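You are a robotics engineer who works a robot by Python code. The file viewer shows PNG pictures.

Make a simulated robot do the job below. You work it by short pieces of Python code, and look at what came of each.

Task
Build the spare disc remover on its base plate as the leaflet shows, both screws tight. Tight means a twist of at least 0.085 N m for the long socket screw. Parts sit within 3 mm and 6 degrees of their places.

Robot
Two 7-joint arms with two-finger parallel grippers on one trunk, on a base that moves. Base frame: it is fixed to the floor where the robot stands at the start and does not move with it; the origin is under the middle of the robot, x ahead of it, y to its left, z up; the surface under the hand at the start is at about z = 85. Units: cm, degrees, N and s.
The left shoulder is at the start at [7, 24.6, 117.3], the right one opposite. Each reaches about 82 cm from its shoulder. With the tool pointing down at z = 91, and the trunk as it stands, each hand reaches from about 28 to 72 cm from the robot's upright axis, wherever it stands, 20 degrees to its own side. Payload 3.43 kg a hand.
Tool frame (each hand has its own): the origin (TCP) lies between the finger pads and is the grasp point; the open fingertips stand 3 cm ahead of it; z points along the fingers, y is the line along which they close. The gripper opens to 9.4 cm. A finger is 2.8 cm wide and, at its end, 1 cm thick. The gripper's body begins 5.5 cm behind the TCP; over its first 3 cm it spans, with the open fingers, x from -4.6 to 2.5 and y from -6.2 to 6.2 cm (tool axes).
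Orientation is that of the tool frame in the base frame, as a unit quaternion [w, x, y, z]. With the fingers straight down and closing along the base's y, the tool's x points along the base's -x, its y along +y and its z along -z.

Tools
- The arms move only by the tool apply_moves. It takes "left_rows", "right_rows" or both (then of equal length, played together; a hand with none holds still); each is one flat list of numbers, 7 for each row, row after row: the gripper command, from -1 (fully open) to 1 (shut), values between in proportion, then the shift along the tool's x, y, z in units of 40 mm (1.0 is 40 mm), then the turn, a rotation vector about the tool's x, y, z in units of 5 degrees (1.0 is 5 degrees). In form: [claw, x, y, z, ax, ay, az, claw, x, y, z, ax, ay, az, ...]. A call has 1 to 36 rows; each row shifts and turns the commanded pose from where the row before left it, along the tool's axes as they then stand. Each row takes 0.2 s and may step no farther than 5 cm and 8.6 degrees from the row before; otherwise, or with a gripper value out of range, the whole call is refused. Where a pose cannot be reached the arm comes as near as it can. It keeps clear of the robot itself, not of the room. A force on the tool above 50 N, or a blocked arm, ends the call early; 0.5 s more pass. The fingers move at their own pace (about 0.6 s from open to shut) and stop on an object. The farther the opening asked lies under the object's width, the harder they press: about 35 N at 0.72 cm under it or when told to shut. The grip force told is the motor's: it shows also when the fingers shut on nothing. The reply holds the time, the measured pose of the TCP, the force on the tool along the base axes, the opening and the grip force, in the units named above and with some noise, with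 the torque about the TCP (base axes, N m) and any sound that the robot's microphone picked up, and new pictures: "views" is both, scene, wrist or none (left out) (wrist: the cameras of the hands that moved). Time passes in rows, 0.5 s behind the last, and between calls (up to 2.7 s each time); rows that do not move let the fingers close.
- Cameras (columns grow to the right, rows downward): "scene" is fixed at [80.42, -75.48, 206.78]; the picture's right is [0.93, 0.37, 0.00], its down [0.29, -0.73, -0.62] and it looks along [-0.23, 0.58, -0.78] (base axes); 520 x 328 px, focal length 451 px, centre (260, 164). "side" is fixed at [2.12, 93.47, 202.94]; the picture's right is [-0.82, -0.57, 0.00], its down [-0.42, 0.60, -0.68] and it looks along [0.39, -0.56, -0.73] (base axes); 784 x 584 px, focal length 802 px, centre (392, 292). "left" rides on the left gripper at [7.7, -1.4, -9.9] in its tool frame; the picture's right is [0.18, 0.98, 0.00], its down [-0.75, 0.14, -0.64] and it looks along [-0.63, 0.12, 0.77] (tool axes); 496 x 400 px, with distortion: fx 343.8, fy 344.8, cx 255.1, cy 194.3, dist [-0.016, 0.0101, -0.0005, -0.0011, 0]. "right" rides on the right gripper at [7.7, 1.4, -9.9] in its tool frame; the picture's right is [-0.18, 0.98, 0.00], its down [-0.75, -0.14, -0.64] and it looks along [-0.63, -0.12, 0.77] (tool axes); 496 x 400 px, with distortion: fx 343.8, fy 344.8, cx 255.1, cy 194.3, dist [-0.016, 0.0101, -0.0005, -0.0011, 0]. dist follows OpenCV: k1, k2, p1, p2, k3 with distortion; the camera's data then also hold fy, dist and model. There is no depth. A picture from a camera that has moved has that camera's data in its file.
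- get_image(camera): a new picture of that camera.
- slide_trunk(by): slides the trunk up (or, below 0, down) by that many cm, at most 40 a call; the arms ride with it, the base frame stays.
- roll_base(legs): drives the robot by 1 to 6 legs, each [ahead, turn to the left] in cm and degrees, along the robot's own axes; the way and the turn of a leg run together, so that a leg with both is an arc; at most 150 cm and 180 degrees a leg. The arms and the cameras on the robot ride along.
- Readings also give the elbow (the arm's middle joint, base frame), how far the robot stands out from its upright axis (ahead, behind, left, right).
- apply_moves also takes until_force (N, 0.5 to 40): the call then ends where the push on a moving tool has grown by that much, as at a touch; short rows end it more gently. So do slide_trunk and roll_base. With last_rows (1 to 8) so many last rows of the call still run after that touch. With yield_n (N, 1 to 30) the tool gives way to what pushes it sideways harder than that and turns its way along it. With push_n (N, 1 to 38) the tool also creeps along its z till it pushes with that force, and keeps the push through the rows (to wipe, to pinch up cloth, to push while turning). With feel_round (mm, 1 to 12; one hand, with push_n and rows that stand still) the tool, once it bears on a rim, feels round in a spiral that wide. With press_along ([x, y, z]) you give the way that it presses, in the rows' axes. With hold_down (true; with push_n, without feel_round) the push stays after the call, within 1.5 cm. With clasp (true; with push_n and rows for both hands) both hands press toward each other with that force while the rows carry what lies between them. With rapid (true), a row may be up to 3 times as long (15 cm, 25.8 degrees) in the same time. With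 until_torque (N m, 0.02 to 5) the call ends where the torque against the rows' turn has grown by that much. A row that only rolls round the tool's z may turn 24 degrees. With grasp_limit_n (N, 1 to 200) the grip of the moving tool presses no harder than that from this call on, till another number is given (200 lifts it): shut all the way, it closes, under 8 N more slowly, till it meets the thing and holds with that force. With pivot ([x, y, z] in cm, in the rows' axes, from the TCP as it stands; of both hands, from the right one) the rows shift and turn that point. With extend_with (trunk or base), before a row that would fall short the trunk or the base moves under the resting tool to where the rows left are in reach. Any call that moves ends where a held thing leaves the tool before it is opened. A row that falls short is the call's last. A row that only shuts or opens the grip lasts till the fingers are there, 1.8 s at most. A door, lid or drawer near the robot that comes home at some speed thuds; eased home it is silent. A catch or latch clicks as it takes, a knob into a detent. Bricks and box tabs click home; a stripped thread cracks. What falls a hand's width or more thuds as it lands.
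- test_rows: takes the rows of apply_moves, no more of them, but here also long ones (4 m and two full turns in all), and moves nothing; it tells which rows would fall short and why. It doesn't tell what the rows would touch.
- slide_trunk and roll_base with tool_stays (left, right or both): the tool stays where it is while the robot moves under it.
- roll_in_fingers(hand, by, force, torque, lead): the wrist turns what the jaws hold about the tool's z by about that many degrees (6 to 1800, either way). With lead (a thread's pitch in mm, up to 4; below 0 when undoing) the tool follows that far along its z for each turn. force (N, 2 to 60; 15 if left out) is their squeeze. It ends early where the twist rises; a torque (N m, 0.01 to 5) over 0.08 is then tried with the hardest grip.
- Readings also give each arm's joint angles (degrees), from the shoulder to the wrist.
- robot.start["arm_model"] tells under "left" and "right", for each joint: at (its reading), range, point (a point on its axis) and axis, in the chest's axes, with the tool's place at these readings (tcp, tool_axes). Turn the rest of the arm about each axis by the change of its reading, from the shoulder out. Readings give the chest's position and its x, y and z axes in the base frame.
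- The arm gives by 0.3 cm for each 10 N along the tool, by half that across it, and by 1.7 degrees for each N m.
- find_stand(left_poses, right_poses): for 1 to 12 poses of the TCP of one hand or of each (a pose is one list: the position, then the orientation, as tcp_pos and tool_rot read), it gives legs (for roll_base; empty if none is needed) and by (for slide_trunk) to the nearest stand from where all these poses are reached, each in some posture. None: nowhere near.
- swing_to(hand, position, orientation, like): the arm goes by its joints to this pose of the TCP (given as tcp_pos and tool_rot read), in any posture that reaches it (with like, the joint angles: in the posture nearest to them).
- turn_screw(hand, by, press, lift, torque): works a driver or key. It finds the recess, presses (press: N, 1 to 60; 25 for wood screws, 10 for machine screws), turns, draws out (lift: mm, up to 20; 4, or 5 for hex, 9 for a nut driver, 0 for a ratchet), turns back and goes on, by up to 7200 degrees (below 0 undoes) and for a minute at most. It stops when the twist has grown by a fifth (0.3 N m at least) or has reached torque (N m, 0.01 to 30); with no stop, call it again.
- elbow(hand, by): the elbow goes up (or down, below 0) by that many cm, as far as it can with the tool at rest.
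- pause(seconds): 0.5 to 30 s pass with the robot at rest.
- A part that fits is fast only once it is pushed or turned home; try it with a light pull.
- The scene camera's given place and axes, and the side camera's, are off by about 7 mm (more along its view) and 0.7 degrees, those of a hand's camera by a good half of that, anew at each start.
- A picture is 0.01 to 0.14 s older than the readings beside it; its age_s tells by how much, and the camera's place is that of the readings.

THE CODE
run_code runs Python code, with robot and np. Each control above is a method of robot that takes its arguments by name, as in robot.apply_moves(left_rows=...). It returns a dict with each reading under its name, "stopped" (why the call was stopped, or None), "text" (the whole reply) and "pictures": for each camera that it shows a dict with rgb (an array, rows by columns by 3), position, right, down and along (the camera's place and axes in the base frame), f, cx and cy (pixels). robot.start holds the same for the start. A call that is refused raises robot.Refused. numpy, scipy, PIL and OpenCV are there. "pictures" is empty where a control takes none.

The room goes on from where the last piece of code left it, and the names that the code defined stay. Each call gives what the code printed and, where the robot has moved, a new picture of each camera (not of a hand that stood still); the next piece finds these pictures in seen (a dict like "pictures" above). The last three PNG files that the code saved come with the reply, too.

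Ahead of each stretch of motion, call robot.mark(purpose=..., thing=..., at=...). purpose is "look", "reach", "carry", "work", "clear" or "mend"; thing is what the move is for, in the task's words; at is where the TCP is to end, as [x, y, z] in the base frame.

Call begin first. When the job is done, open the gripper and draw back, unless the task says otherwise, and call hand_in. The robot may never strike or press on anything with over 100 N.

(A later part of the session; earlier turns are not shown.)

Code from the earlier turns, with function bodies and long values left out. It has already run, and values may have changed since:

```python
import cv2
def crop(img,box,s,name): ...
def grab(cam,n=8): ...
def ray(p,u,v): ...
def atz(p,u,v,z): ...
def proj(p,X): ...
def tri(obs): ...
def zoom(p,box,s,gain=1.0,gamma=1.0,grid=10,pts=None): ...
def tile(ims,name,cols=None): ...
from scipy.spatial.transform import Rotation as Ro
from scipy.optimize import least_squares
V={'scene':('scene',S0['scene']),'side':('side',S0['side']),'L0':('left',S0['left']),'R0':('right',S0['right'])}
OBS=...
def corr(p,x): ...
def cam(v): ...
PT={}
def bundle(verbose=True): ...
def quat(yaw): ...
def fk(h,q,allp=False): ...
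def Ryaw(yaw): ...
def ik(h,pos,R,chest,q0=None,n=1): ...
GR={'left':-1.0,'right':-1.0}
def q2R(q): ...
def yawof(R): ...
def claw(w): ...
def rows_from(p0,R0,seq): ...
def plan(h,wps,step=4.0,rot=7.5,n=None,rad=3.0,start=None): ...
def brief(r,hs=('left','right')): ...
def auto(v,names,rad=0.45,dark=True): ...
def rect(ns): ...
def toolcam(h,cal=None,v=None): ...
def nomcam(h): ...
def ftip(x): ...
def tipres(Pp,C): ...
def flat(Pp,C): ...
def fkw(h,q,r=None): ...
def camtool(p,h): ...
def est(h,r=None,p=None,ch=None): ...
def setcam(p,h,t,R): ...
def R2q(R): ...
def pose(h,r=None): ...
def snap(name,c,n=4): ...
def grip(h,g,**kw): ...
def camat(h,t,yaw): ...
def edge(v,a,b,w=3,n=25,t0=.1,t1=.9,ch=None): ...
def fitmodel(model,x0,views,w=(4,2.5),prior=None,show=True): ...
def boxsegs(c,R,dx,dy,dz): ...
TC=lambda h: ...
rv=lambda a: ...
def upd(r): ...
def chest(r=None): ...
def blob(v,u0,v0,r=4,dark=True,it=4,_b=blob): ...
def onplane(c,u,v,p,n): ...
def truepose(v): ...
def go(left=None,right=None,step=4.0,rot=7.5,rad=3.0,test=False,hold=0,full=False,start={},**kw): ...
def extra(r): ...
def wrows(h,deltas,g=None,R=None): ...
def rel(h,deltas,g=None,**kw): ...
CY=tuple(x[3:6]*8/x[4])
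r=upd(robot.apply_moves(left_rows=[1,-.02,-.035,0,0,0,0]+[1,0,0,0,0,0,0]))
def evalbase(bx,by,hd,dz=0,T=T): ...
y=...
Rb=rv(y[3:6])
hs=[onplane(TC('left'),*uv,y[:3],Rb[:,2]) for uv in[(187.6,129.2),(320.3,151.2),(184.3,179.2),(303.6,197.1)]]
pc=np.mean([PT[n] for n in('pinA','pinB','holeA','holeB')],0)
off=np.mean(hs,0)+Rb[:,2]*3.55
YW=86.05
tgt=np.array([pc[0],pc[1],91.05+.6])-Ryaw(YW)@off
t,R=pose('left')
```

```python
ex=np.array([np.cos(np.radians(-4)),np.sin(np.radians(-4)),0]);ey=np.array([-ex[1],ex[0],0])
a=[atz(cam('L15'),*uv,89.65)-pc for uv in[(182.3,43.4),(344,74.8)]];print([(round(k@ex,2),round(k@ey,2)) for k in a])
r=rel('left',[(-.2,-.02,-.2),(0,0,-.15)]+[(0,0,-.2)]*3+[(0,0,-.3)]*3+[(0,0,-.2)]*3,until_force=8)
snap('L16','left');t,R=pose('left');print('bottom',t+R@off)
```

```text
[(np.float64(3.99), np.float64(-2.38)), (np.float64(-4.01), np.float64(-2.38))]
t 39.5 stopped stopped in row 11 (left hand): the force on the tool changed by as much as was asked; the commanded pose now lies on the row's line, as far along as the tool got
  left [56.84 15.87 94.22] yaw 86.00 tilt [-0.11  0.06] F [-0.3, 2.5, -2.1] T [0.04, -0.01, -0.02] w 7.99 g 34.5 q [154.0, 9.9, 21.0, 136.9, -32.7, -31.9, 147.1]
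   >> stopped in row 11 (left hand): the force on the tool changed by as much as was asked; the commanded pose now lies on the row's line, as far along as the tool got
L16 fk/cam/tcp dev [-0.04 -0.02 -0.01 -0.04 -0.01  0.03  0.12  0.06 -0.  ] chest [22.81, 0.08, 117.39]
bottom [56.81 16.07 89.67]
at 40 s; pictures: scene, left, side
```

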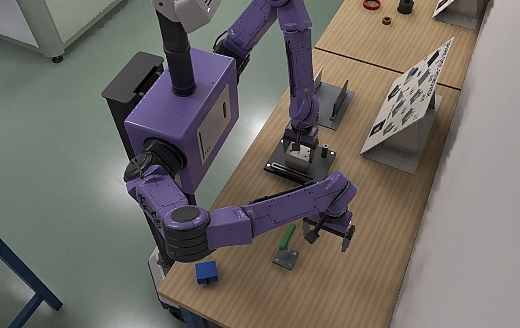

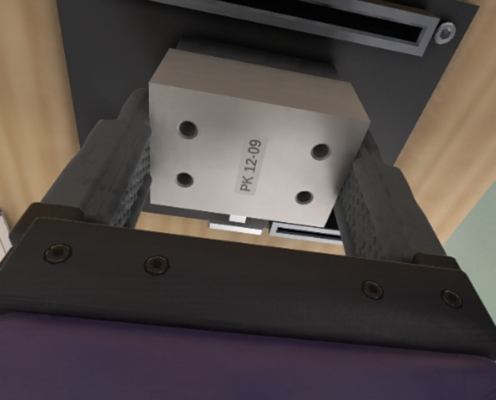

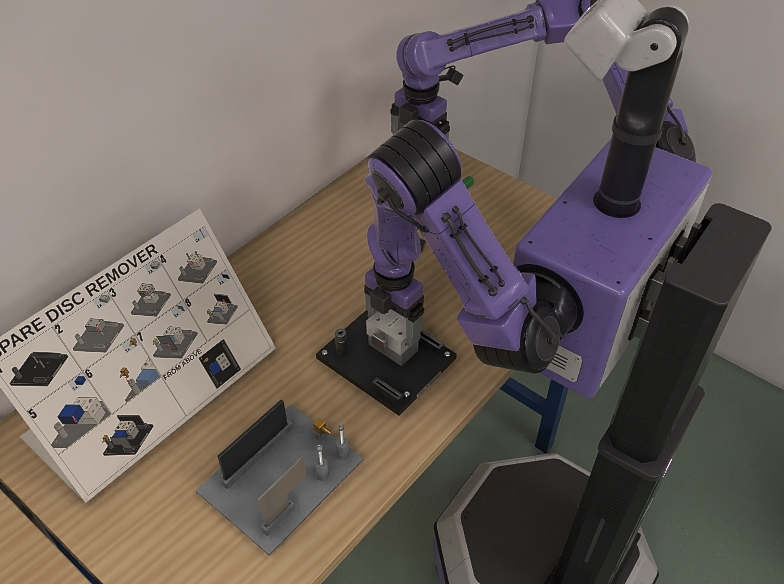

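```python
robot.mark(purpose='clear',thing='cylinder block of the disc remover',at=[56.8,15.9,99.5])
grip('left',-1)
go(left=[((56.84,15.87,97),86,None),((56.8,17.5,100),86,None)],step=2.5,rad=1)
snap('L17','left')
robot.mark(purpose='reach',thing='first long socket screw',at=[56.8,17.5,100])
r=upd(robot.roll_base(legs=[[-14.6,10]],tool_stays='left'));brief(r);extra(r);print(r['chest position'],r['chest axes'])
zoom(V['L17'][1],(100,0,460,230),4,gamma=.7,pts=proj(cam('L17'),[PT[n] for n in PT])).save('a.png')
```

```text
t 40.1 stopped None
  left [56.89 15.77 94.26] yaw 85.96 tilt [-0.06  0.07] F [-0.1, -1.0, -0.2] T [0.02, -0.02, 0.02] w 9.4 g 0.1 q [154.0, 9.8, 21.1, 136.8, -32.7, -31.8, 147.1]
rows 5 t 41.6 stopped None
  left [56.57 17.64 99.9 ] yaw 86.02 tilt [-0.09  0.07] F [-0.3, 0.2, 0.2] T [0.01, 0.01, -0.04] w 9.4 g 0.0 q [165.0, 19.1, 20.0, 139.0, -25.9, -45.5, 144.8]
L17 fk/cam/tcp dev [-0.02  0.03 -0.07 -0.01 -0.1   0.01  0.04  0.03  0.14] chest [22.72, -0.13, 117.51]
CHEST MOVED [  8.38  -1.24 117.41] [-75.4, 8.6]
t 45.7 stopped None
  left [56.67 17.74 99.97] yaw 86.01 tilt [-0.03  0.06] F [-0.3, 0.7, -0.2] T [0.02, -0.02, 0.01] w 9.4 g 0.0 q [137.3, 9.0, 31.4, 96.1, -17.2, -62.8, 134.0]
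  right [ 62.26  -9.39 105.99] yaw 96.00 tilt [ 0.13 -0.02] F [-0.3, 0.4, 0.3] T [0.0, -0.01, -0.01] w 9.41 g 0.1 q [124.3, 38.5, 58.9, 97.2, -36.0, -95.2, -8.2]
[8.38, -1.24, 117.41] [[0.9847, 0.1743, -0.0001], [-0.1743, 0.9847, 0.0001], [0.0001, -0.0001, 1.0]]
at 46 s; pictures: scene, right, left, side, a.png
```

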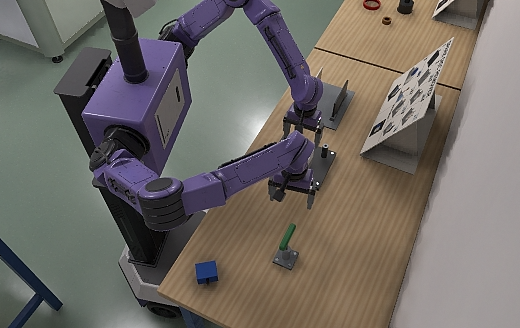

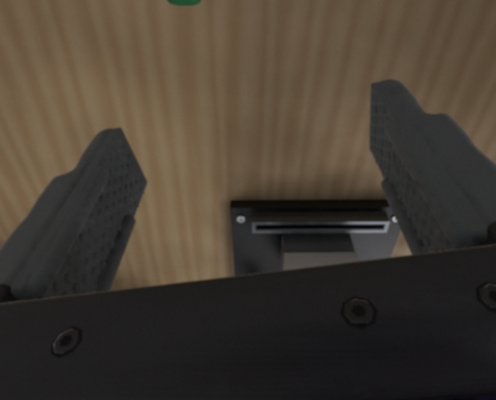

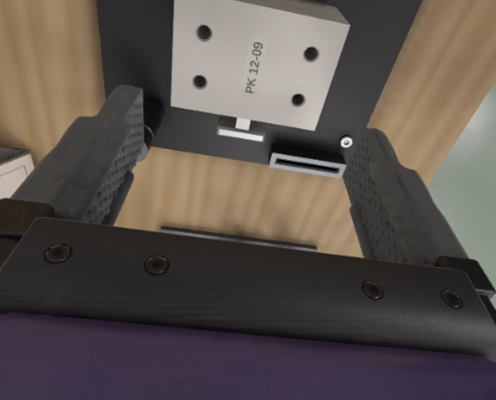

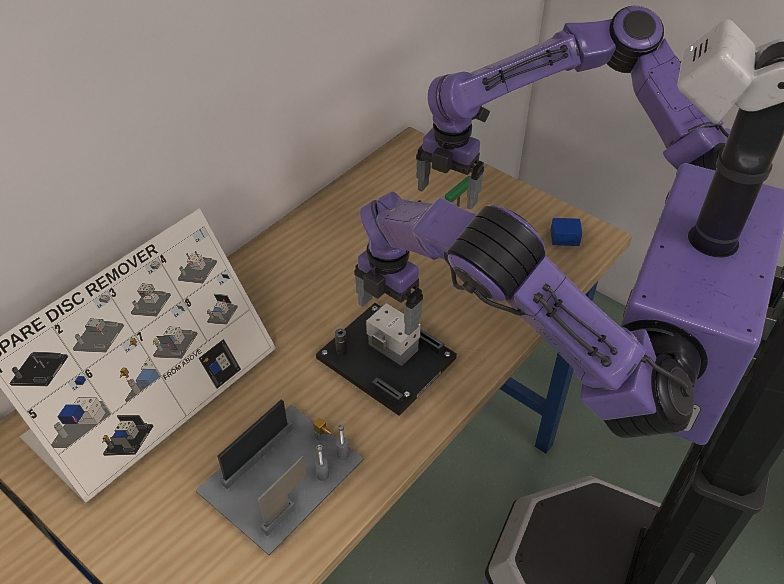

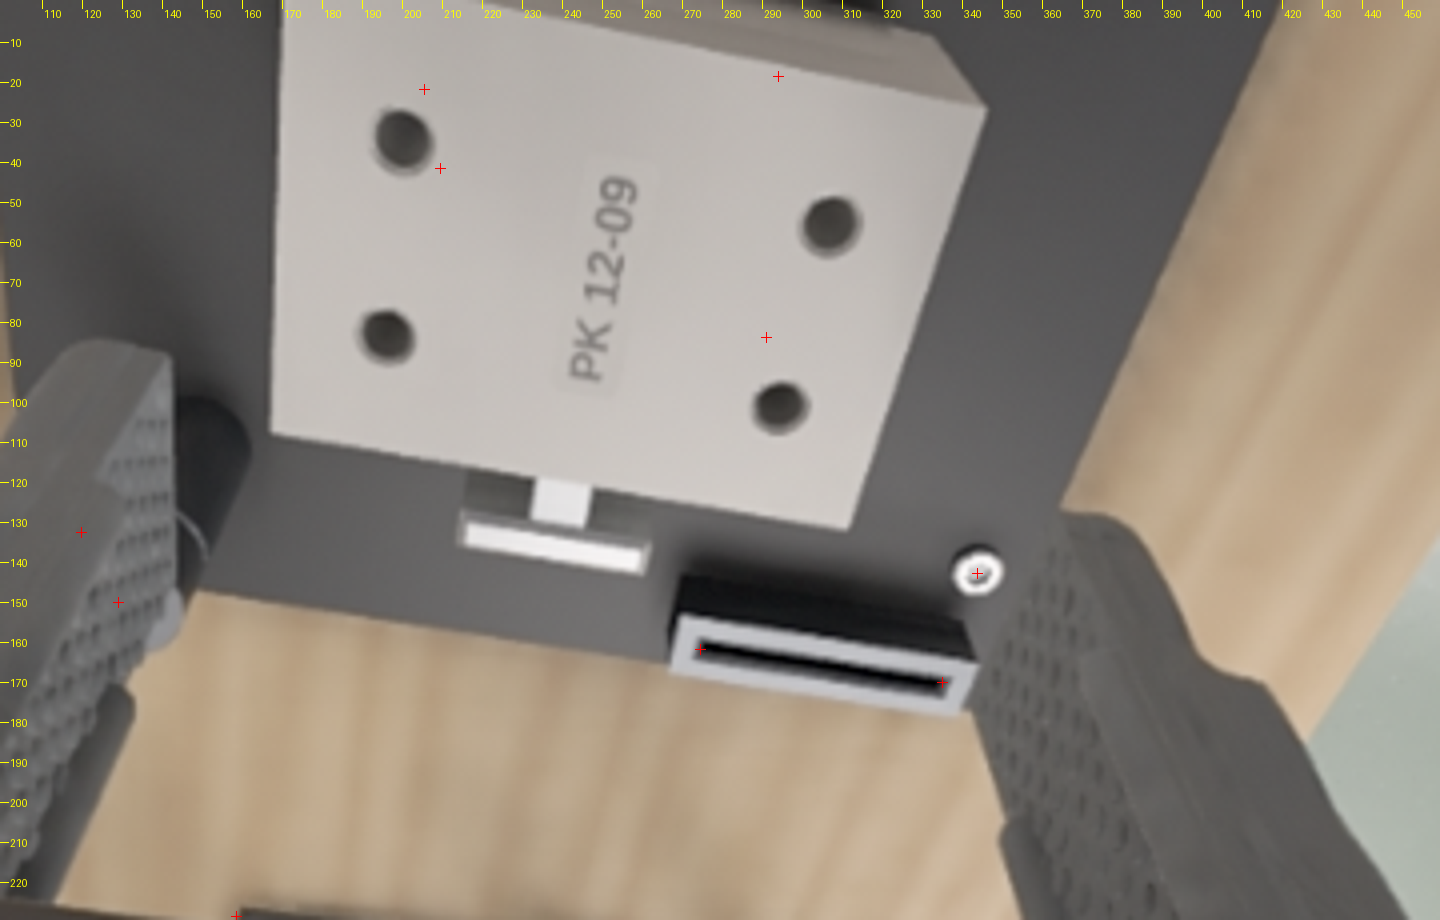

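```python
snap('L18','left');snap('R18','right');snap('side18','side',8);snap('scene18','scene',8)
OBS['L17']=dict(bNL=(344,142.4),cA=(306.9,56.3),cB=(196.1,84),cpA=(294.3,101.6),cpB=(200.2,35),sFR=(269.2,152.8),sFL=(266.5,167.8),sNR=(344.3,164.9),sNL=(338.8,179))
OBS['L0'].update(sNR=(139.2,8.8),sNL=(154.8,12.8),sFR=(136.3,72),sFL=(150.5,75.3))
OBS['side'].update(sFR=(376.3,376.6),sFL=(371.3,381.2),sNR=(403,394.5),sNL=(398.2,399.7))
tile([zoom(V['side18'][1],(355,295,435,375),7,gamma=.8),zoom(V['side18'][1],(535,200,595,260),9,gamma=.6),zoom(V['R18'][1],(225,190,405,280),3.2,gamma=.7,pts=proj(cam('R18'),[PT[n] for n in PT]))],'a.png')
zoom(V['L18'][1],(160,0,380,200),4,gamma=.7,pts=proj(cam('L18'),[PT[n] for n in PT])).save('b.png')
zoom(V['L16'][1],(140,0,470,260),3,gamma=.7,pts=proj(cam('L16'),[PT[n] for n in PT])).save('c.png')
```

```text
L18 fk/cam/tcp dev [ 0.04  0.01  0.07 -0.    0.   -0.02 -0.07 -0.02 -0.11] chest [8.38, -1.24, 117.41]
R18 fk/cam/tcp dev [ 0.01  0.01  0.03  0.01 -0.08 -0.05 -0.03  0.07 -0.01] chest [8.38, -1.24, 117.41]
at 46 s; pictures: a.png, b.png, c.png
```

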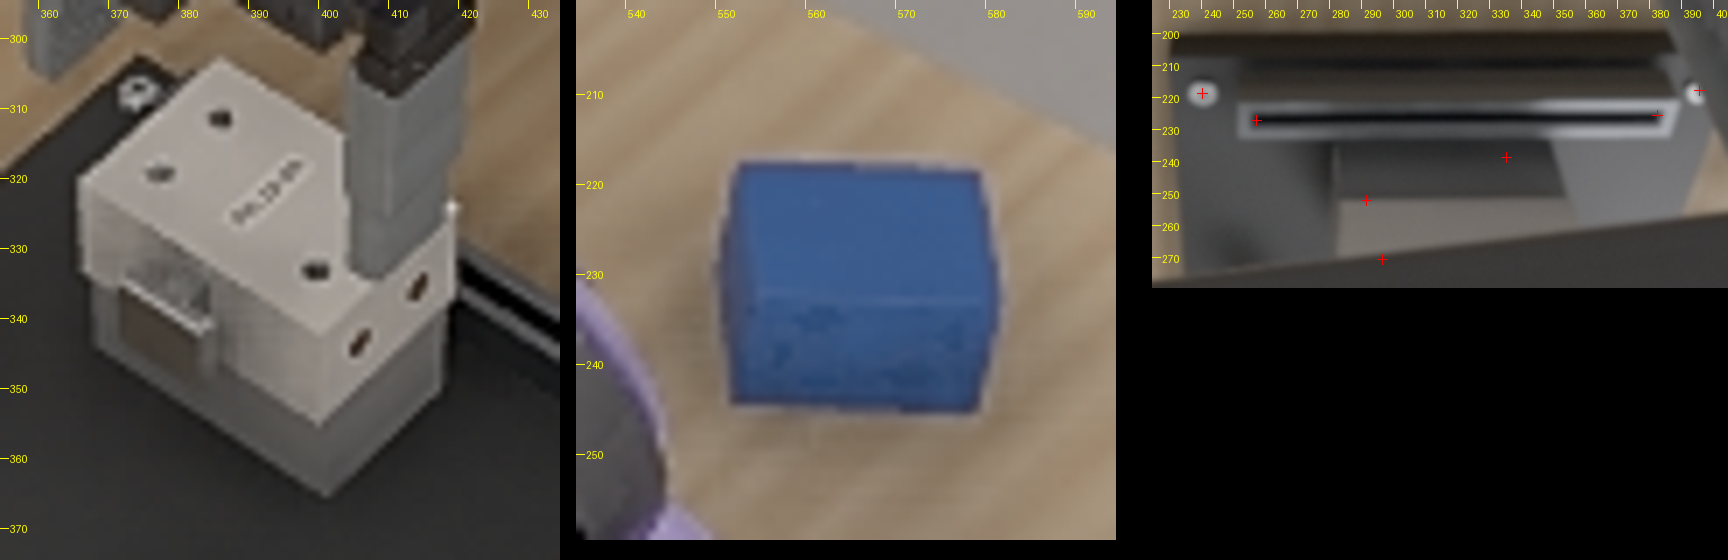

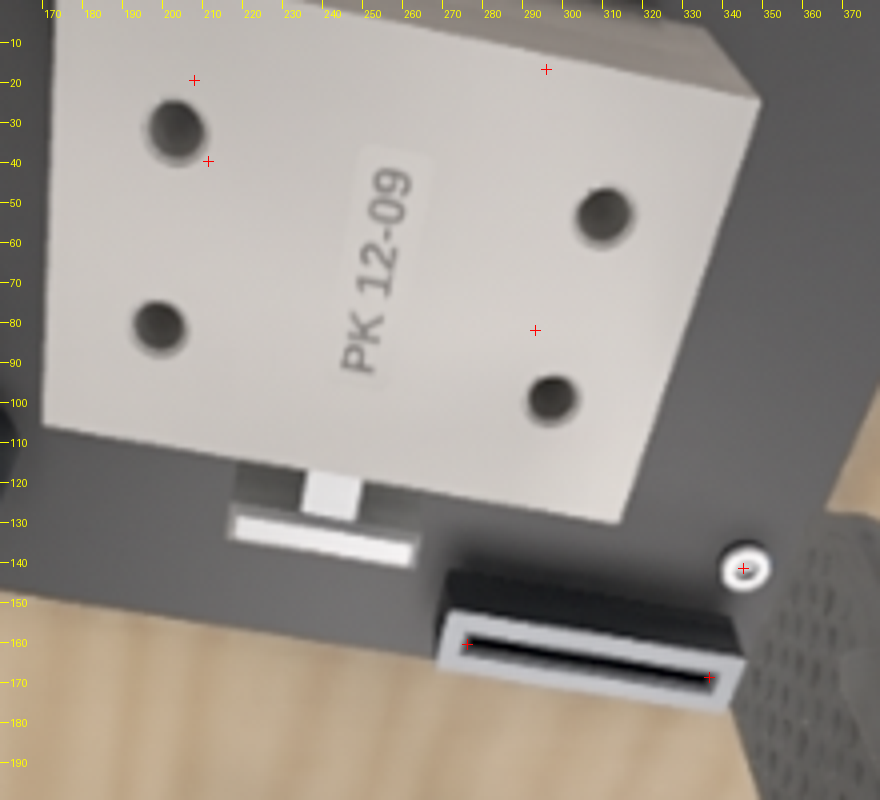

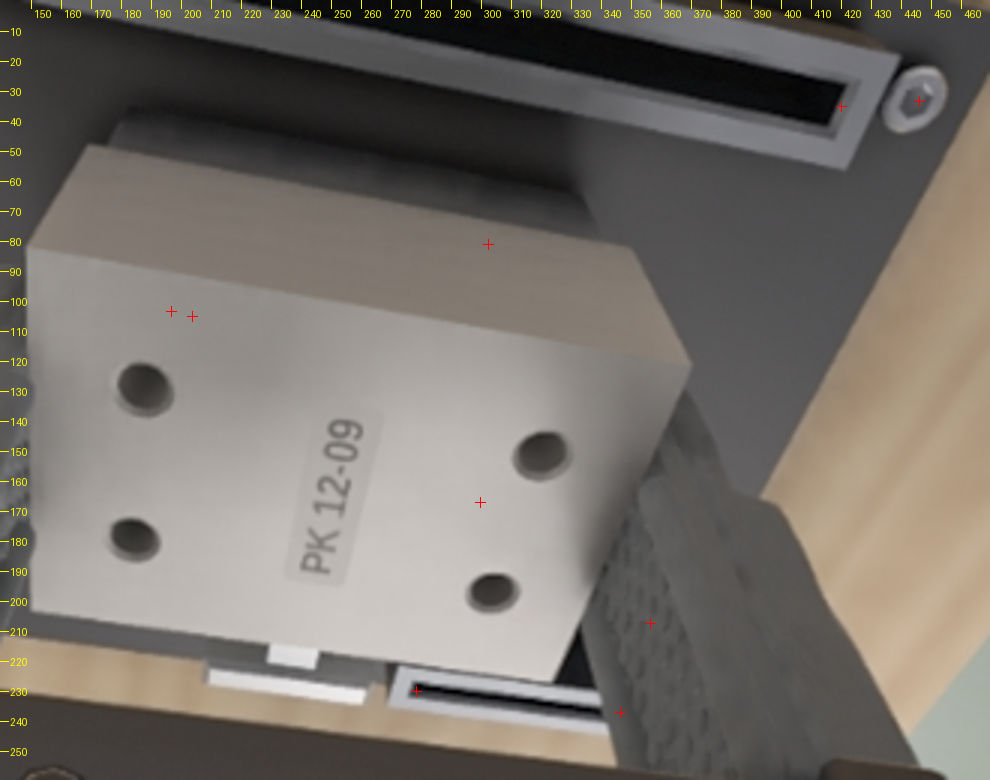

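```python
OBS['L17'].update(rF=(214.5,135.6),rN=(259.7,143))
OBS['L18']=dict(bNL=(345.7,141.3),cA=(310.3,54),cB=(199.2,81.5),cpA=(297.5,99.5),cpB=(203.4,32.7),sFR=(271.2,151.5),sFL=(268.5,166.3),sNR=(346,164),sNL=(340.7,177.7),rF=(217.2,133.8),rN=(262.3,141.3))
OBS['L16']=dict(bNR=(444.7,33),cpB=(187.8,129.2),cA=(320.3,151.2),cB=(184.3,179.2),cpA=(303.7,197),sFL=(269.3,235),rF=(208.8,227.2),rN=(261,234.2))
OBS['side'].update(cB=(377.3,319.3),cpB=(386,311.3),cpA=(399.6,333),rF=(371.6,335.3),rN=(383.3,342.3))
OBS['R18']=dict(bFR=(240.4,218.8))
bundle(['cA','cB','cpA','cpB','rF','rN','sFR','sFL','sNR','sNL','key','s1','s2'])
e1=tri([(cam('side'),449.5,197.3),(cam('scene'),292.5,225.5),(cam('R0'),243.5,172.5)]);e2=tri([(cam('side'),469,180.5),(cam('scene'),282,247.7),(cam('R0'),175.5,178.5)]);print(e1,e2)
d=e1[0]-e2[0];print(np.linalg.norm(d),np.degrees(np.arctan2(d[1],d[0])))
s1=PT['s1'];k=PT['key'];ky=np.degrees(np.arctan2(d[1],d[0]))
robot.mark(purpose='reach',thing='first long socket screw',at=[s1[0],s1[1],s1[2]+1.9])
go(left=[((s1[0],s1[1]-1,101),86,claw(3.2)),((s1[0],s1[1],98.3),86,claw(3.0))],right=[((k[0],k[1]+.5,105.5),ky,claw(5)),((k[0],k[1],103),ky,claw(4.6))],step=3.5,rad=2,hold=1)
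snap('L19','left');snap('R19','right')
tile([zoom(V['L19'][1],(150,60,360,260),4,gamma=.7,pts=proj(cam('L19'),[PT[n] for n in PT])),zoom(V['R19'][1],(150,20,360,260),3.4,gamma=.7,pts=proj(cam('R19'),[k,e1[0],e2[0],PT['kNR'],PT['kFL']]))],'a.png')
```

```text
scene rms 0.11 {}
side rms 0.15 {}
L0 rms 0.20 {}
R0 rms 0.11 {}
R1 rms 0.09 {}
R2 rms 0.06 {}
R4 rms 0.03 {}
R8 rms 0.17 {}
R9 rms 0.03 {}
L12 rms 0.07 {}
R12 rms 0.13 {}
L14 rms 0.16 {}
L17 rms 0.14 {}
L18 rms 0.15 {}
L16 rms 0.26 {}
R18 rms 0.03 {}
scene [-0.16 -0.08  0.03 -0.67 -0.17  0.27] sd [0.34 0.37 0.27 0.14 0.13 0.11]
side [ 0.02  0.14  0.53  0.2  -0.21 -0.58] sd [0.29 0.3  0.26 0.11 0.11 0.1 ]
left [ 0.17  0.26 -0.37 -0.3   0.02 -0.02] sd [0.04 0.04 0.05 0.14 0.1  0.1 ]
right [0.24 0.04 1.42 0.27 0.17 0.05] sd [0.03 0.03 0.04 0.09 0.09 0.08]
cA [54.13 15.12 93.16] [0.04 0.05 0.12]
cB [59.48 17.13 93.17] [0.03 0.04 0.08]
cpA [54.32 17.47 93.25] [0.03 0.04 0.07]
cpB [59.31 14.72 93.21] [0.03 0.04 0.09]
key [ 64.46 -17.6   97.8 ] [0.07 0.07 0.11]
rF [58.44 20.38 92.67] [0.03 0.05 0.08]
rN [55.78 20.54 92.73] [0.03 0.05 0.08]
s1 [50.51 39.37 93.88] [0.06 0.06 0.12]
s2 [50.86 44.33 93.95] [0.06 0.07 0.11]
sFL [54.51 25.75 87.85] [0.04 0.05 0.08]
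sFR [54.49 24.35 87.8 ] [0.04 0.05 0.08]
sNL [48.44 26.21 87.83] [0.04 0.05 0.08]
sNR [48.38 24.8  87.82] [0.04 0.05 0.08]
(array([ 64.6 , -13.81,  98.  ]), [array([-1.3,  0.4]), array([-0.3, -0.5]), array([-2.3,  0. ])]) (array([ 64.29, -21.4 ,  97.71]), [array([ 0.6, -0.6]), array([-0.4,  0.5]), array([2.5, 0.1])])
7.607042726747021 87.61910103293998
rows 9 t 48.1 stopped None
  left [50.65 39.32 98.48] yaw 86.00 tilt [-0.37  0.  ] F [0.2, -0.1, 0.5] T [0.01, 0.03, -0.02] w 3.09 g 0.0 q [147.7, 36.3, 11.1, 105.5, -30.5, -63.1, 115.5]
  right [ 64.39 -17.74 103.  ] yaw 87.61 tilt [ 0.14 -0.05] F [0.7, 0.3, 0.1] T [0.0, 0.03, 0.0] w 4.6 g 0.0 q [124.7, 48.8, 53.0, 98.0, -41.2, -93.5, -9.8]
L19 fk/cam/tcp dev [-0.01 -0.03  0.09  0.02  0.02 -0.13  0.01  0.05 -0.05] chest [8.25, -1.38, 117.37]
R19 fk/cam/tcp dev [-0.04 -0.02  0.03  0.02  0.03  0.08  0.06  0.02 -0.15] chest [8.25, -1.38, 117.37]
at 48 s; pictures: scene, right, left, side, a.png
```

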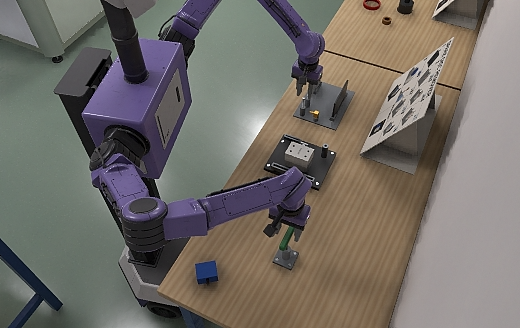

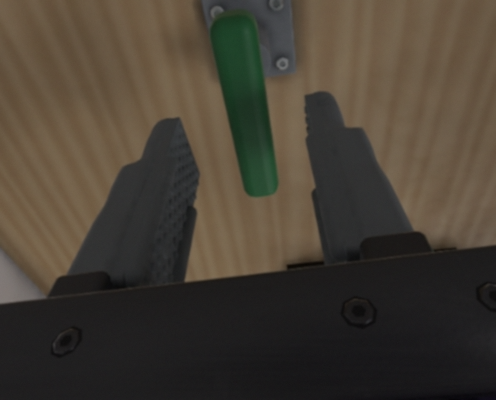

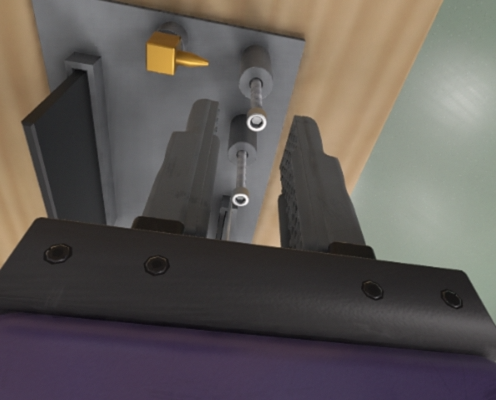

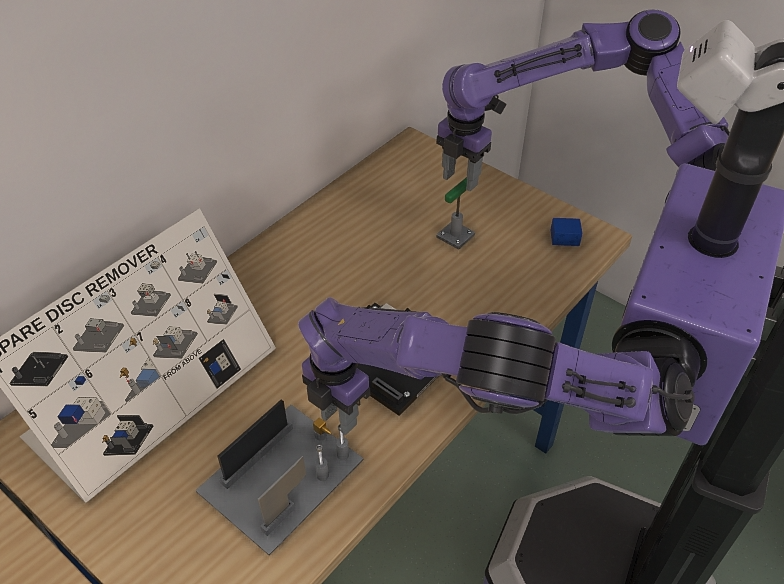

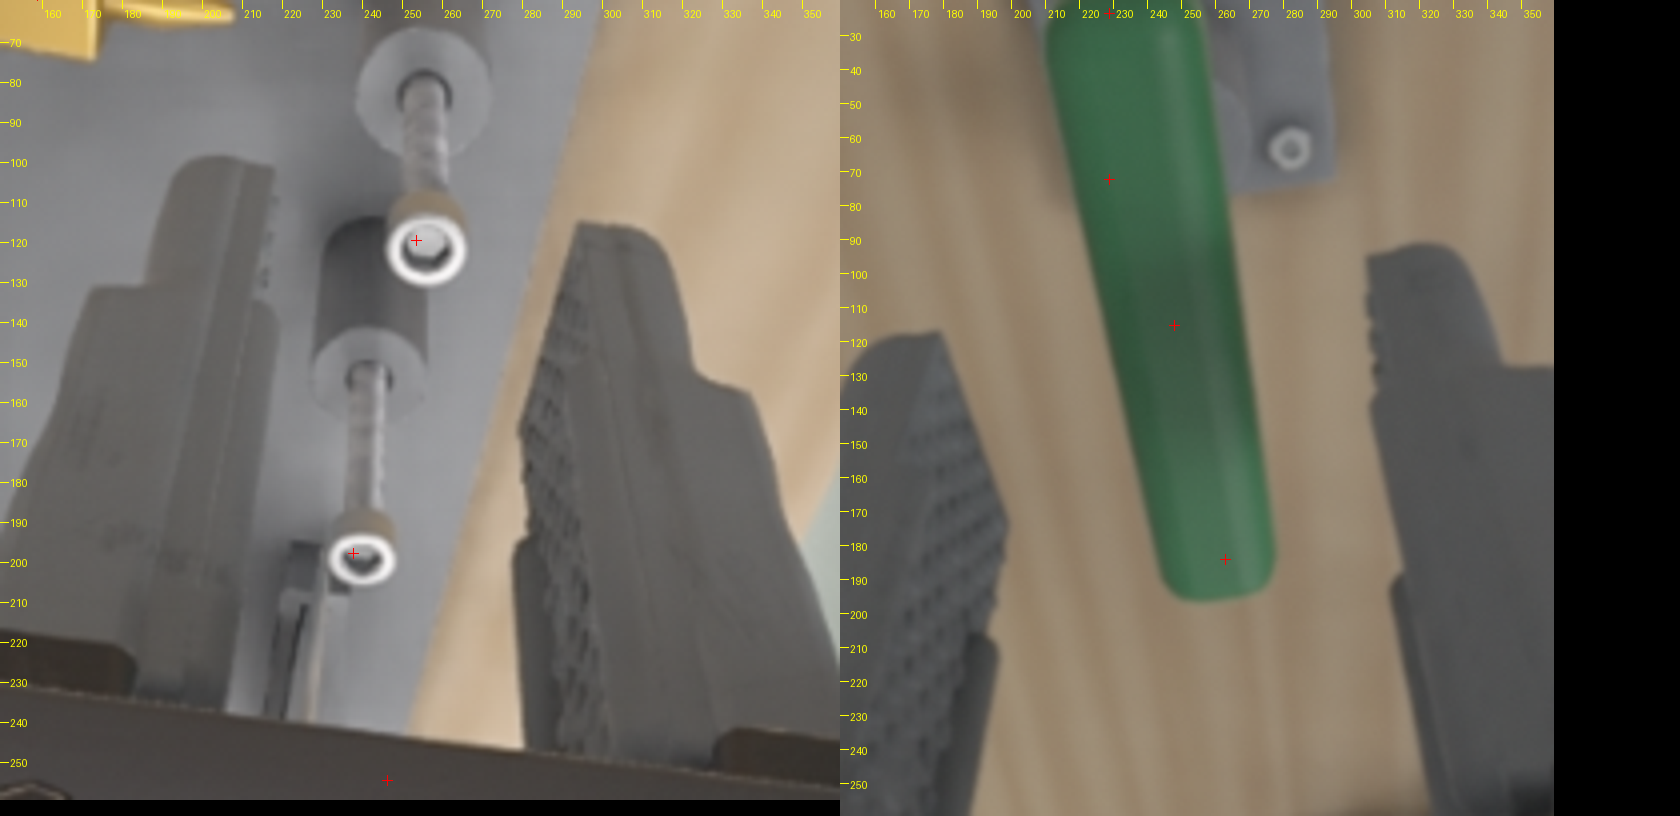

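```python
OBS['L19']=dict(s1=(256.2,122.1),s2=(239.8,199.2))
zoom(V['L19'][1],(20,0,320,140),5,gamma=.7,pts=proj(cam('L19'),[PT[n] for n in PT])).save('a.png')
def contour(v,score,box,thr=None,up=4):
    im=np.asarray(V[v][1]['rgb'],np.float32)[box[1]:box[3],box[0]:box[2]];s=score(im).astype(np.float32)
    s=cv2.resize(s,None,fx=up,fy=up,interpolation=cv2.INTER_CUBIC)
    cs,_=cv2.findContours((s>thr).astype(np.uint8),cv2.RETR_EXTERNAL,cv2.CHAIN_APPROX_NONE)
    c=max(cs,key=cv2.contourArea)[:,0,:].astype(float)
    ok=(c[:,0]>up)&(c[:,1]>up)&(c[:,0]<s.shape[1]-up-1)&(c[:,1]<s.shape[0]-up-1)
    return (c[ok]+.5)/up-.5+box[:2]
green=lambda im:im[...,1]-im[...,0]
data=[]
for v,box in(('R19',(195,0,295,210)),('R0',(165,155,255,195)),('side',(438,170,480,201)),('scene',(274,218,300,254)),('R12',(415,0,496,113))):
    c=contour(v,green,box,5);c=c[::max(1,len(c)//60)];cm=cam(v);data.append((v,np.array(cm['position']),np.array([ray(cm,*p)[1] for p in c]),cm['f']))
def fh(x,rep=False):
    a=np.array([np.cos(np.radians(x[3])),np.sin(np.radians(x[3])),np.radians(x[4])]);a/=np.linalg.norm(a);r=[]
    for v,o,D,ff in data:
        d0=np.linalg.norm(x[:3]-o);ts=d0+np.linspace(-5,5,301)
        Q=o+D[:,None,:]*ts[None,:,None]-x[:3];h=Q@a;rr=np.sqrt(np.maximum((Q**2).sum(-1)-h*h,0))
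        q1=rr-x[6]+x[7];q2=np.abs(h)-x[5]+x[7]
        e=(np.hypot(np.maximum(q1,0),np.maximum(q2,0))+np.minimum(np.maximum(q1,q2),0)-x[7]).min(1)*ff/d0;r.append(e)
        if rep: print(v,e.mean().round(2),e.std().round(2))
    return np.concatenate(r)
s=least_squares(fh,[64.46,-17.6,97.8,87,0,4,.9,.4],loss='soft_l1',f_scale=.5);print(s.x);fh(s.x,True);KH=s.x
```

```text
[ 64.41 -17.61  97.89  86.24   1.27   4.24   0.99   0.78]
R19 -1.27 1.27
R0 0.2 0.41
side 0.02 0.27
scene -0.24 0.35
R12 0.62 0.35
at 48 s; pictures: a.png
```

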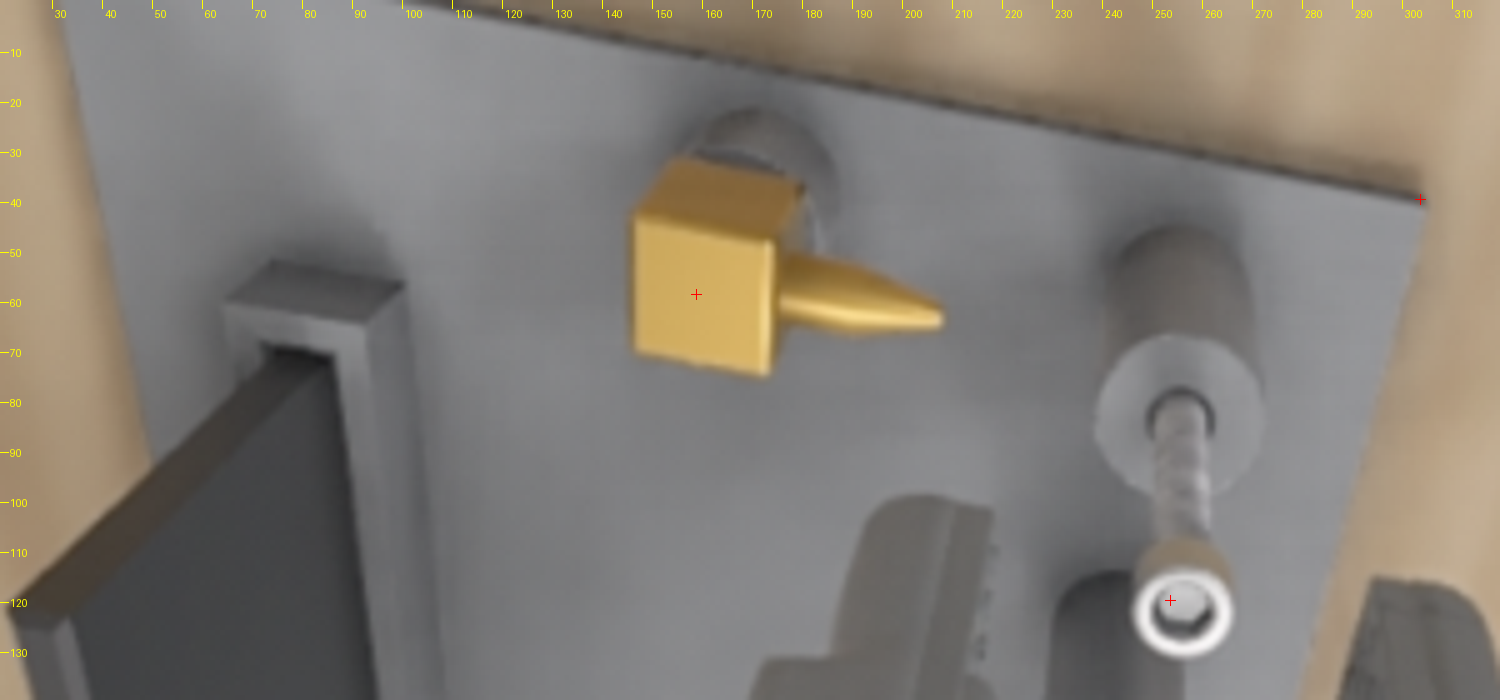

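```python
OBS['L19'].update(noz=(160,58.6),tNR=(305,40.3))
bundle(['s1','s2','noz','kNR','kFL'])
s1=PT['s1'];print(atz(cam('L19'),255.6,83.3,89.3))
kc=(PT['kNR']+PT['kFL'])/2;print(kc)
go(left=[((s1[0],s1[1],97.3),86,None),((s1[0],s1[1],s1[2]+1.9),86,claw(2.2))],right=[((64.41,-17.55,101.5),86.2,None),((64.41,-17.55,97.87+1.85),86.2,claw(3.6))],step=1.2,rad=.6,start={'left':truepose('L19')})
snap('L20','left');snap('R20','right')
for h,p in(('left',s1),('right',KH[:3])):
    t,R=pose(h);print(h,R.T@(p-t))
```

```text
scene rms 0.13 {}
side rms 0.15 {}
L0 rms 0.19 {}
R0 rms 0.11 {}
R1 rms 0.09 {}
R2 rms 0.06 {}
R4 rms 0.03 {}
R8 rms 0.16 {}
R9 rms 0.03 {}
L12 rms 0.07 {}
R12 rms 0.12 {}
L14 rms 0.19 {}
L17 rms 0.14 {}
L18 rms 0.15 {}
L16 rms 0.26 {}
R18 rms 0.01 {}
L19 rms 0.10 {}
scene [-0.1  -0.01 -0.03 -0.64 -0.2   0.24] sd [0.34 0.36 0.26 0.13 0.13 0.11]
side [ 0.16  0.09  0.58  0.19 -0.26 -0.58] sd [0.28 0.3  0.25 0.11 0.1  0.1 ]
left [ 0.17  0.25 -0.39 -0.32  0.03 -0.04] sd [0.04 0.04 0.05 0.13 0.1  0.09]
right [0.24 0.04 1.42 0.27 0.18 0.04] sd [0.03 0.03 0.04 0.09 0.09 0.08]
kFL [ 66.59 -15.67  86.11] [0.05 0.05 0.13]
kNR [ 62.35 -19.4   86.06] [0.08 0.07 0.17]
noz [55.86 38.56 89.42] [0.04 0.05 0.09]
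s1 [50.43 39.37 94.01] [0.04 0.05 0.08]
s2 [50.8  44.32 94.03] [0.04 0.06 0.08]
[50.42 39.4  89.3 ]
[ 64.47 -17.54  86.08]
rows 5 t 49.8 stopped None
  left [50.29 39.46 95.74] yaw 86.03 tilt [ 0.4  -0.07] F [0.2, 0.0, 0.3] T [0.0, -0.02, 0.02] w 2.06 g 0.0 q [145.0, 36.3, 9.8, 106.7, -34.2, -57.1, 114.7]
  right [ 64.33 -17.4   99.61] yaw 86.02 tilt [0. 0.] F [-0.1, 1.1, 0.1] T [-0.01, -0.05, 0.02] w 3.48 g 0.1 q [120.2, 48.8, 53.4, 98.4, -45.7, -89.5, -8.7]
L20 fk/cam/tcp dev [-0.05 -0.02  0.02  0.05 -0.04 -0.03  0.06  0.08  0.  ] chest [8.33, -1.16, 117.45]
R20 fk/cam/tcp dev [-0.02 -0.02  0.04 -0.11  0.01 -0.04  0.14  0.03 -0.03] chest [8.33, -1.16, 117.45]
left [ 0.08 -0.14  1.73]
right [ 0.19 -0.09  1.72]
at 50 s; pictures: scene, right, left, side
```

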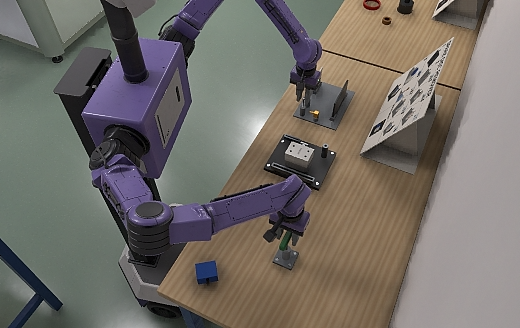

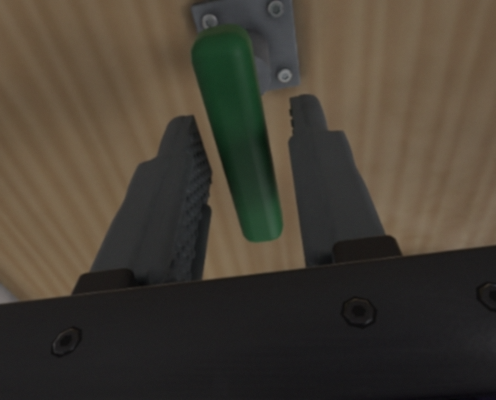

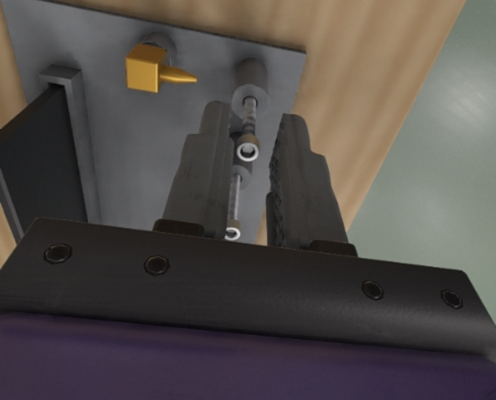

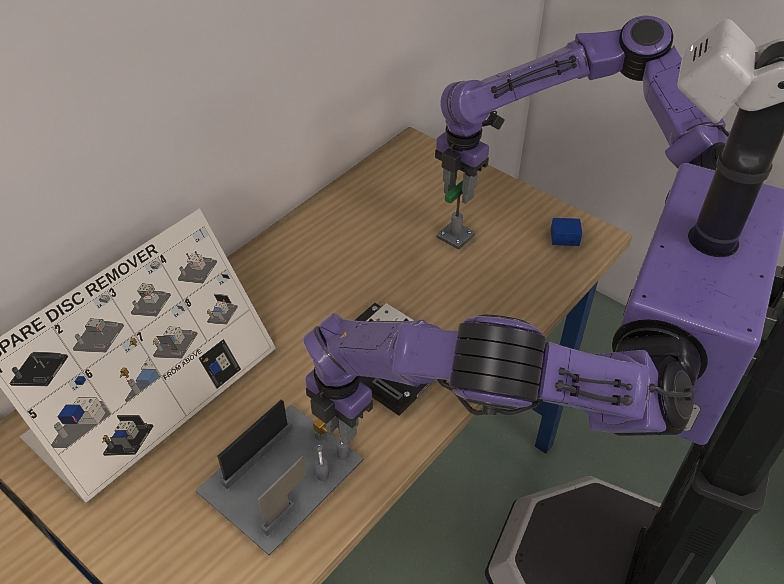

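```python
r=upd(robot.apply_moves(left_rows=[GR['left'],.012,-.028,-.03,0,0,0, 1,0,0,0,0,0,0],right_rows=[GR['right'],.03,-.02,-.015,0,0,0, 1,0,0,0,0,0,0]));GR.update(left=1,right=1);brief(r)
snap('L21','left');snap('R21','right')
robot.mark(purpose='carry',thing='first long socket screw',at=[PT['cA'][0],PT['cA'][1],96.6])
t,R=pose('left')
go(left=[((t[0],t[1],t[2]+5.5),86,None)],step=1.6)
snap('L22','left');snap('side22','side',8);snap('scene22','scene',8)
t,R=pose('left');ax=[t+R@[0,0,z] for z in(1.9,10.4)]
def around(v,X,hw,hh,s,**kw):
    uv=proj(cam(v),X);c=uv.mean(0).round().astype(int);return zoom(V[v][1],(c[0]-hw,c[1]-hh,c[0]+hw,c[1]+hh),s,pts=uv,**kw)
tile([around('L22',ax,40,65,6,gamma=.8),around('side22',ax,25,40,10,gamma=.8),around('scene22',ax,15,26,15,gamma=.8)],'a.png')
```

```text
t 50.5 stopped None
  left [50.3  39.35 95.81] yaw 86.01 tilt [ 0.31 -0.03] F [1.0, -0.7, -0.3] T [-0.02, -0.01, 0.03] w 0.89 g 35.5 q [144.9, 36.1, 10.0, 106.6, -33.9, -57.3, 114.8]
  right [ 64.45 -17.48  99.75] yaw 86.02 tilt [0.01 0.06] F [0.2, 0.7, -0.4] T [0.02, 0.01, 0.0] w 1.69 g 34.9 q [120.3, 48.9, 53.4, 98.2, -45.6, -89.6, -8.9]
L21 fk/cam/tcp dev [-0.02 -0.01  0.01 -0.03 -0.02  0.09  0.07  0.04 -0.11] chest [8.33, -1.17, 117.45]
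R21 fk/cam/tcp dev [-0.01 -0.04  0.02 -0.03  0.06  0.03  0.05  0.01 -0.07] chest [8.33, -1.17, 117.45]
rows 6 t 52.2 stopped None
  left [ 50.14  39.47 101.27] yaw 85.95 tilt [0.33 0.03] F [0.5, -0.7, 0.1] T [-0.01, 0.01, -0.01] w 0.89 g 35.0 q [152.6, 37.1, 10.4, 106.9, -28.7, -66.4, 116.0]
L22 fk/cam/tcp dev [-0.02 -0.02  0.04  0.06 -0.   -0.03 -0.02  0.05 -0.06] chest [8.32, -1.17, 117.45]
at 52 s; pictures: scene, right, left, side, a.png
```

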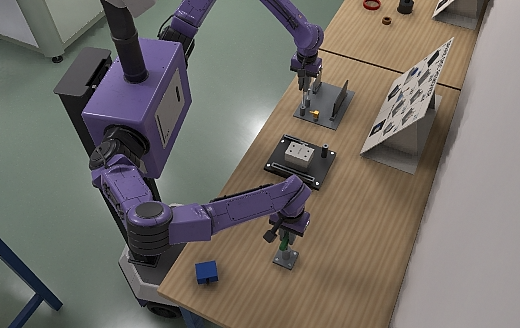

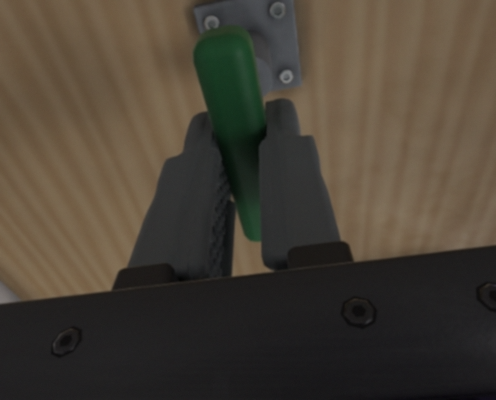

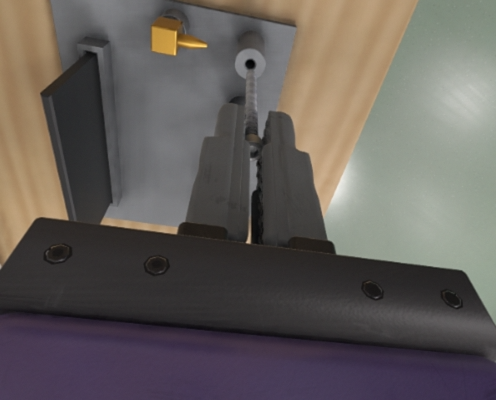

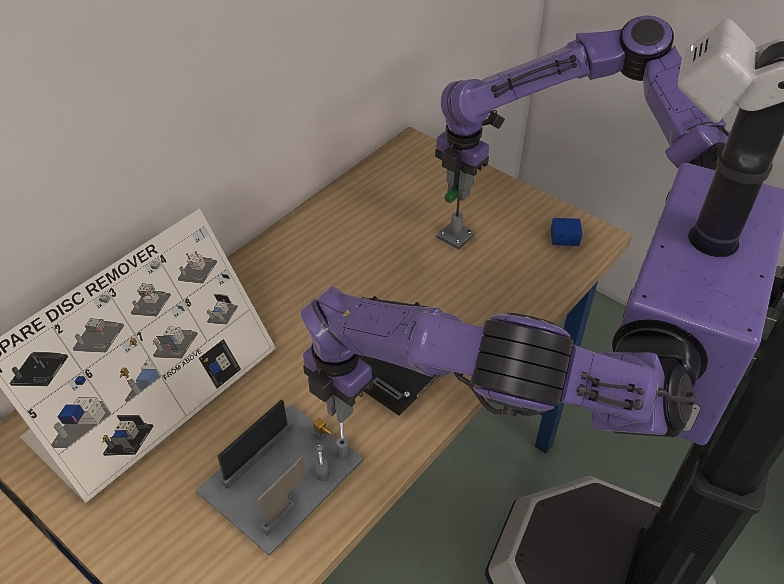

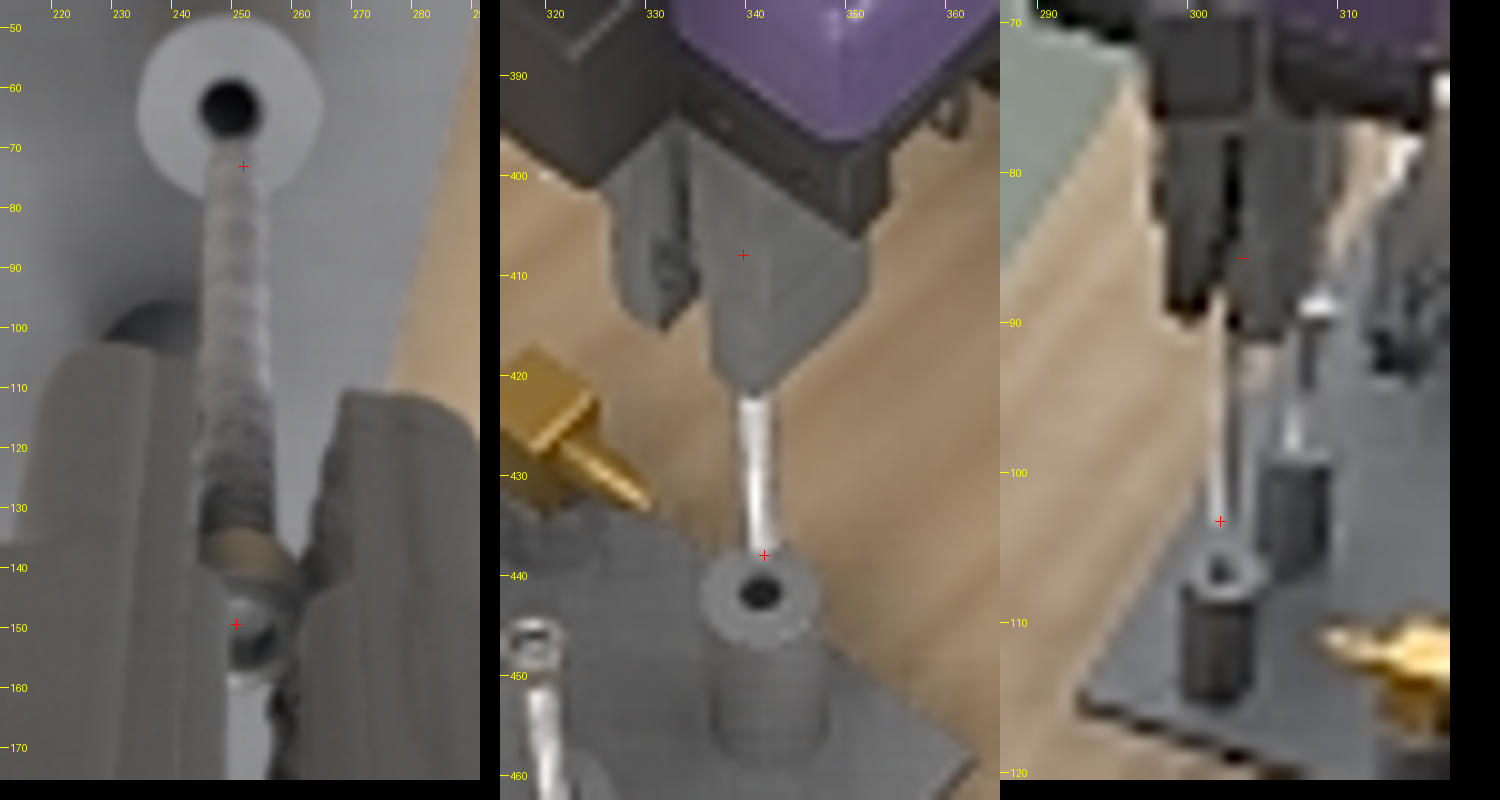

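```python
A=PT['cA'].copy();A[2]=93.2;B=PT['cB'].copy();B[2]=93.2
tip=np.array([0,-.1,10.3])
tg=A+[0,0,.9]-Ryaw(86)@tip
go(left=[((50.6,36,105.5),86,None),(tg+[0,1.0,1.6],86,None),(tg,86,None)],step=3.5,rad=2.5,hold=1)
snap('L23','left');snap('side23','side',8);snap('scene23','scene',8)
t,R=pose('left');ax=[t+R@[0,0,1.8],t+R@tip,A];print(ax)
tile([around('L23',ax[1:],30,40,10,gamma=.8),around('side23',ax[1:],20,28,14,gamma=.8),around('scene23',ax[1:],12,18,20,gamma=.8)],'a.png')
```

```text
rows 10 t 54.7 stopped None
  left [ 54.3   15.03 104.67] yaw 85.97 tilt [-0.2   0.02] F [0.0, 1.1, 0.5] T [-0.02, 0.0, -0.02] w 0.89 g 35.1 q [145.3, 7.6, 33.8, 99.8, -10.6, -67.1, 136.7]
L23 fk/cam/tcp dev [-0.02  0.02  0.06  0.05 -0.02 -0.11 -0.   -0.03 -0.01] chest [8.39, -1.27, 117.39]
[array([ 54.3 ,  15.03, 102.87]), array([54.37, 15.02, 94.37]), array([54.13, 15.11, 93.2 ])]
at 55 s; pictures: scene, left, side, a.png
```

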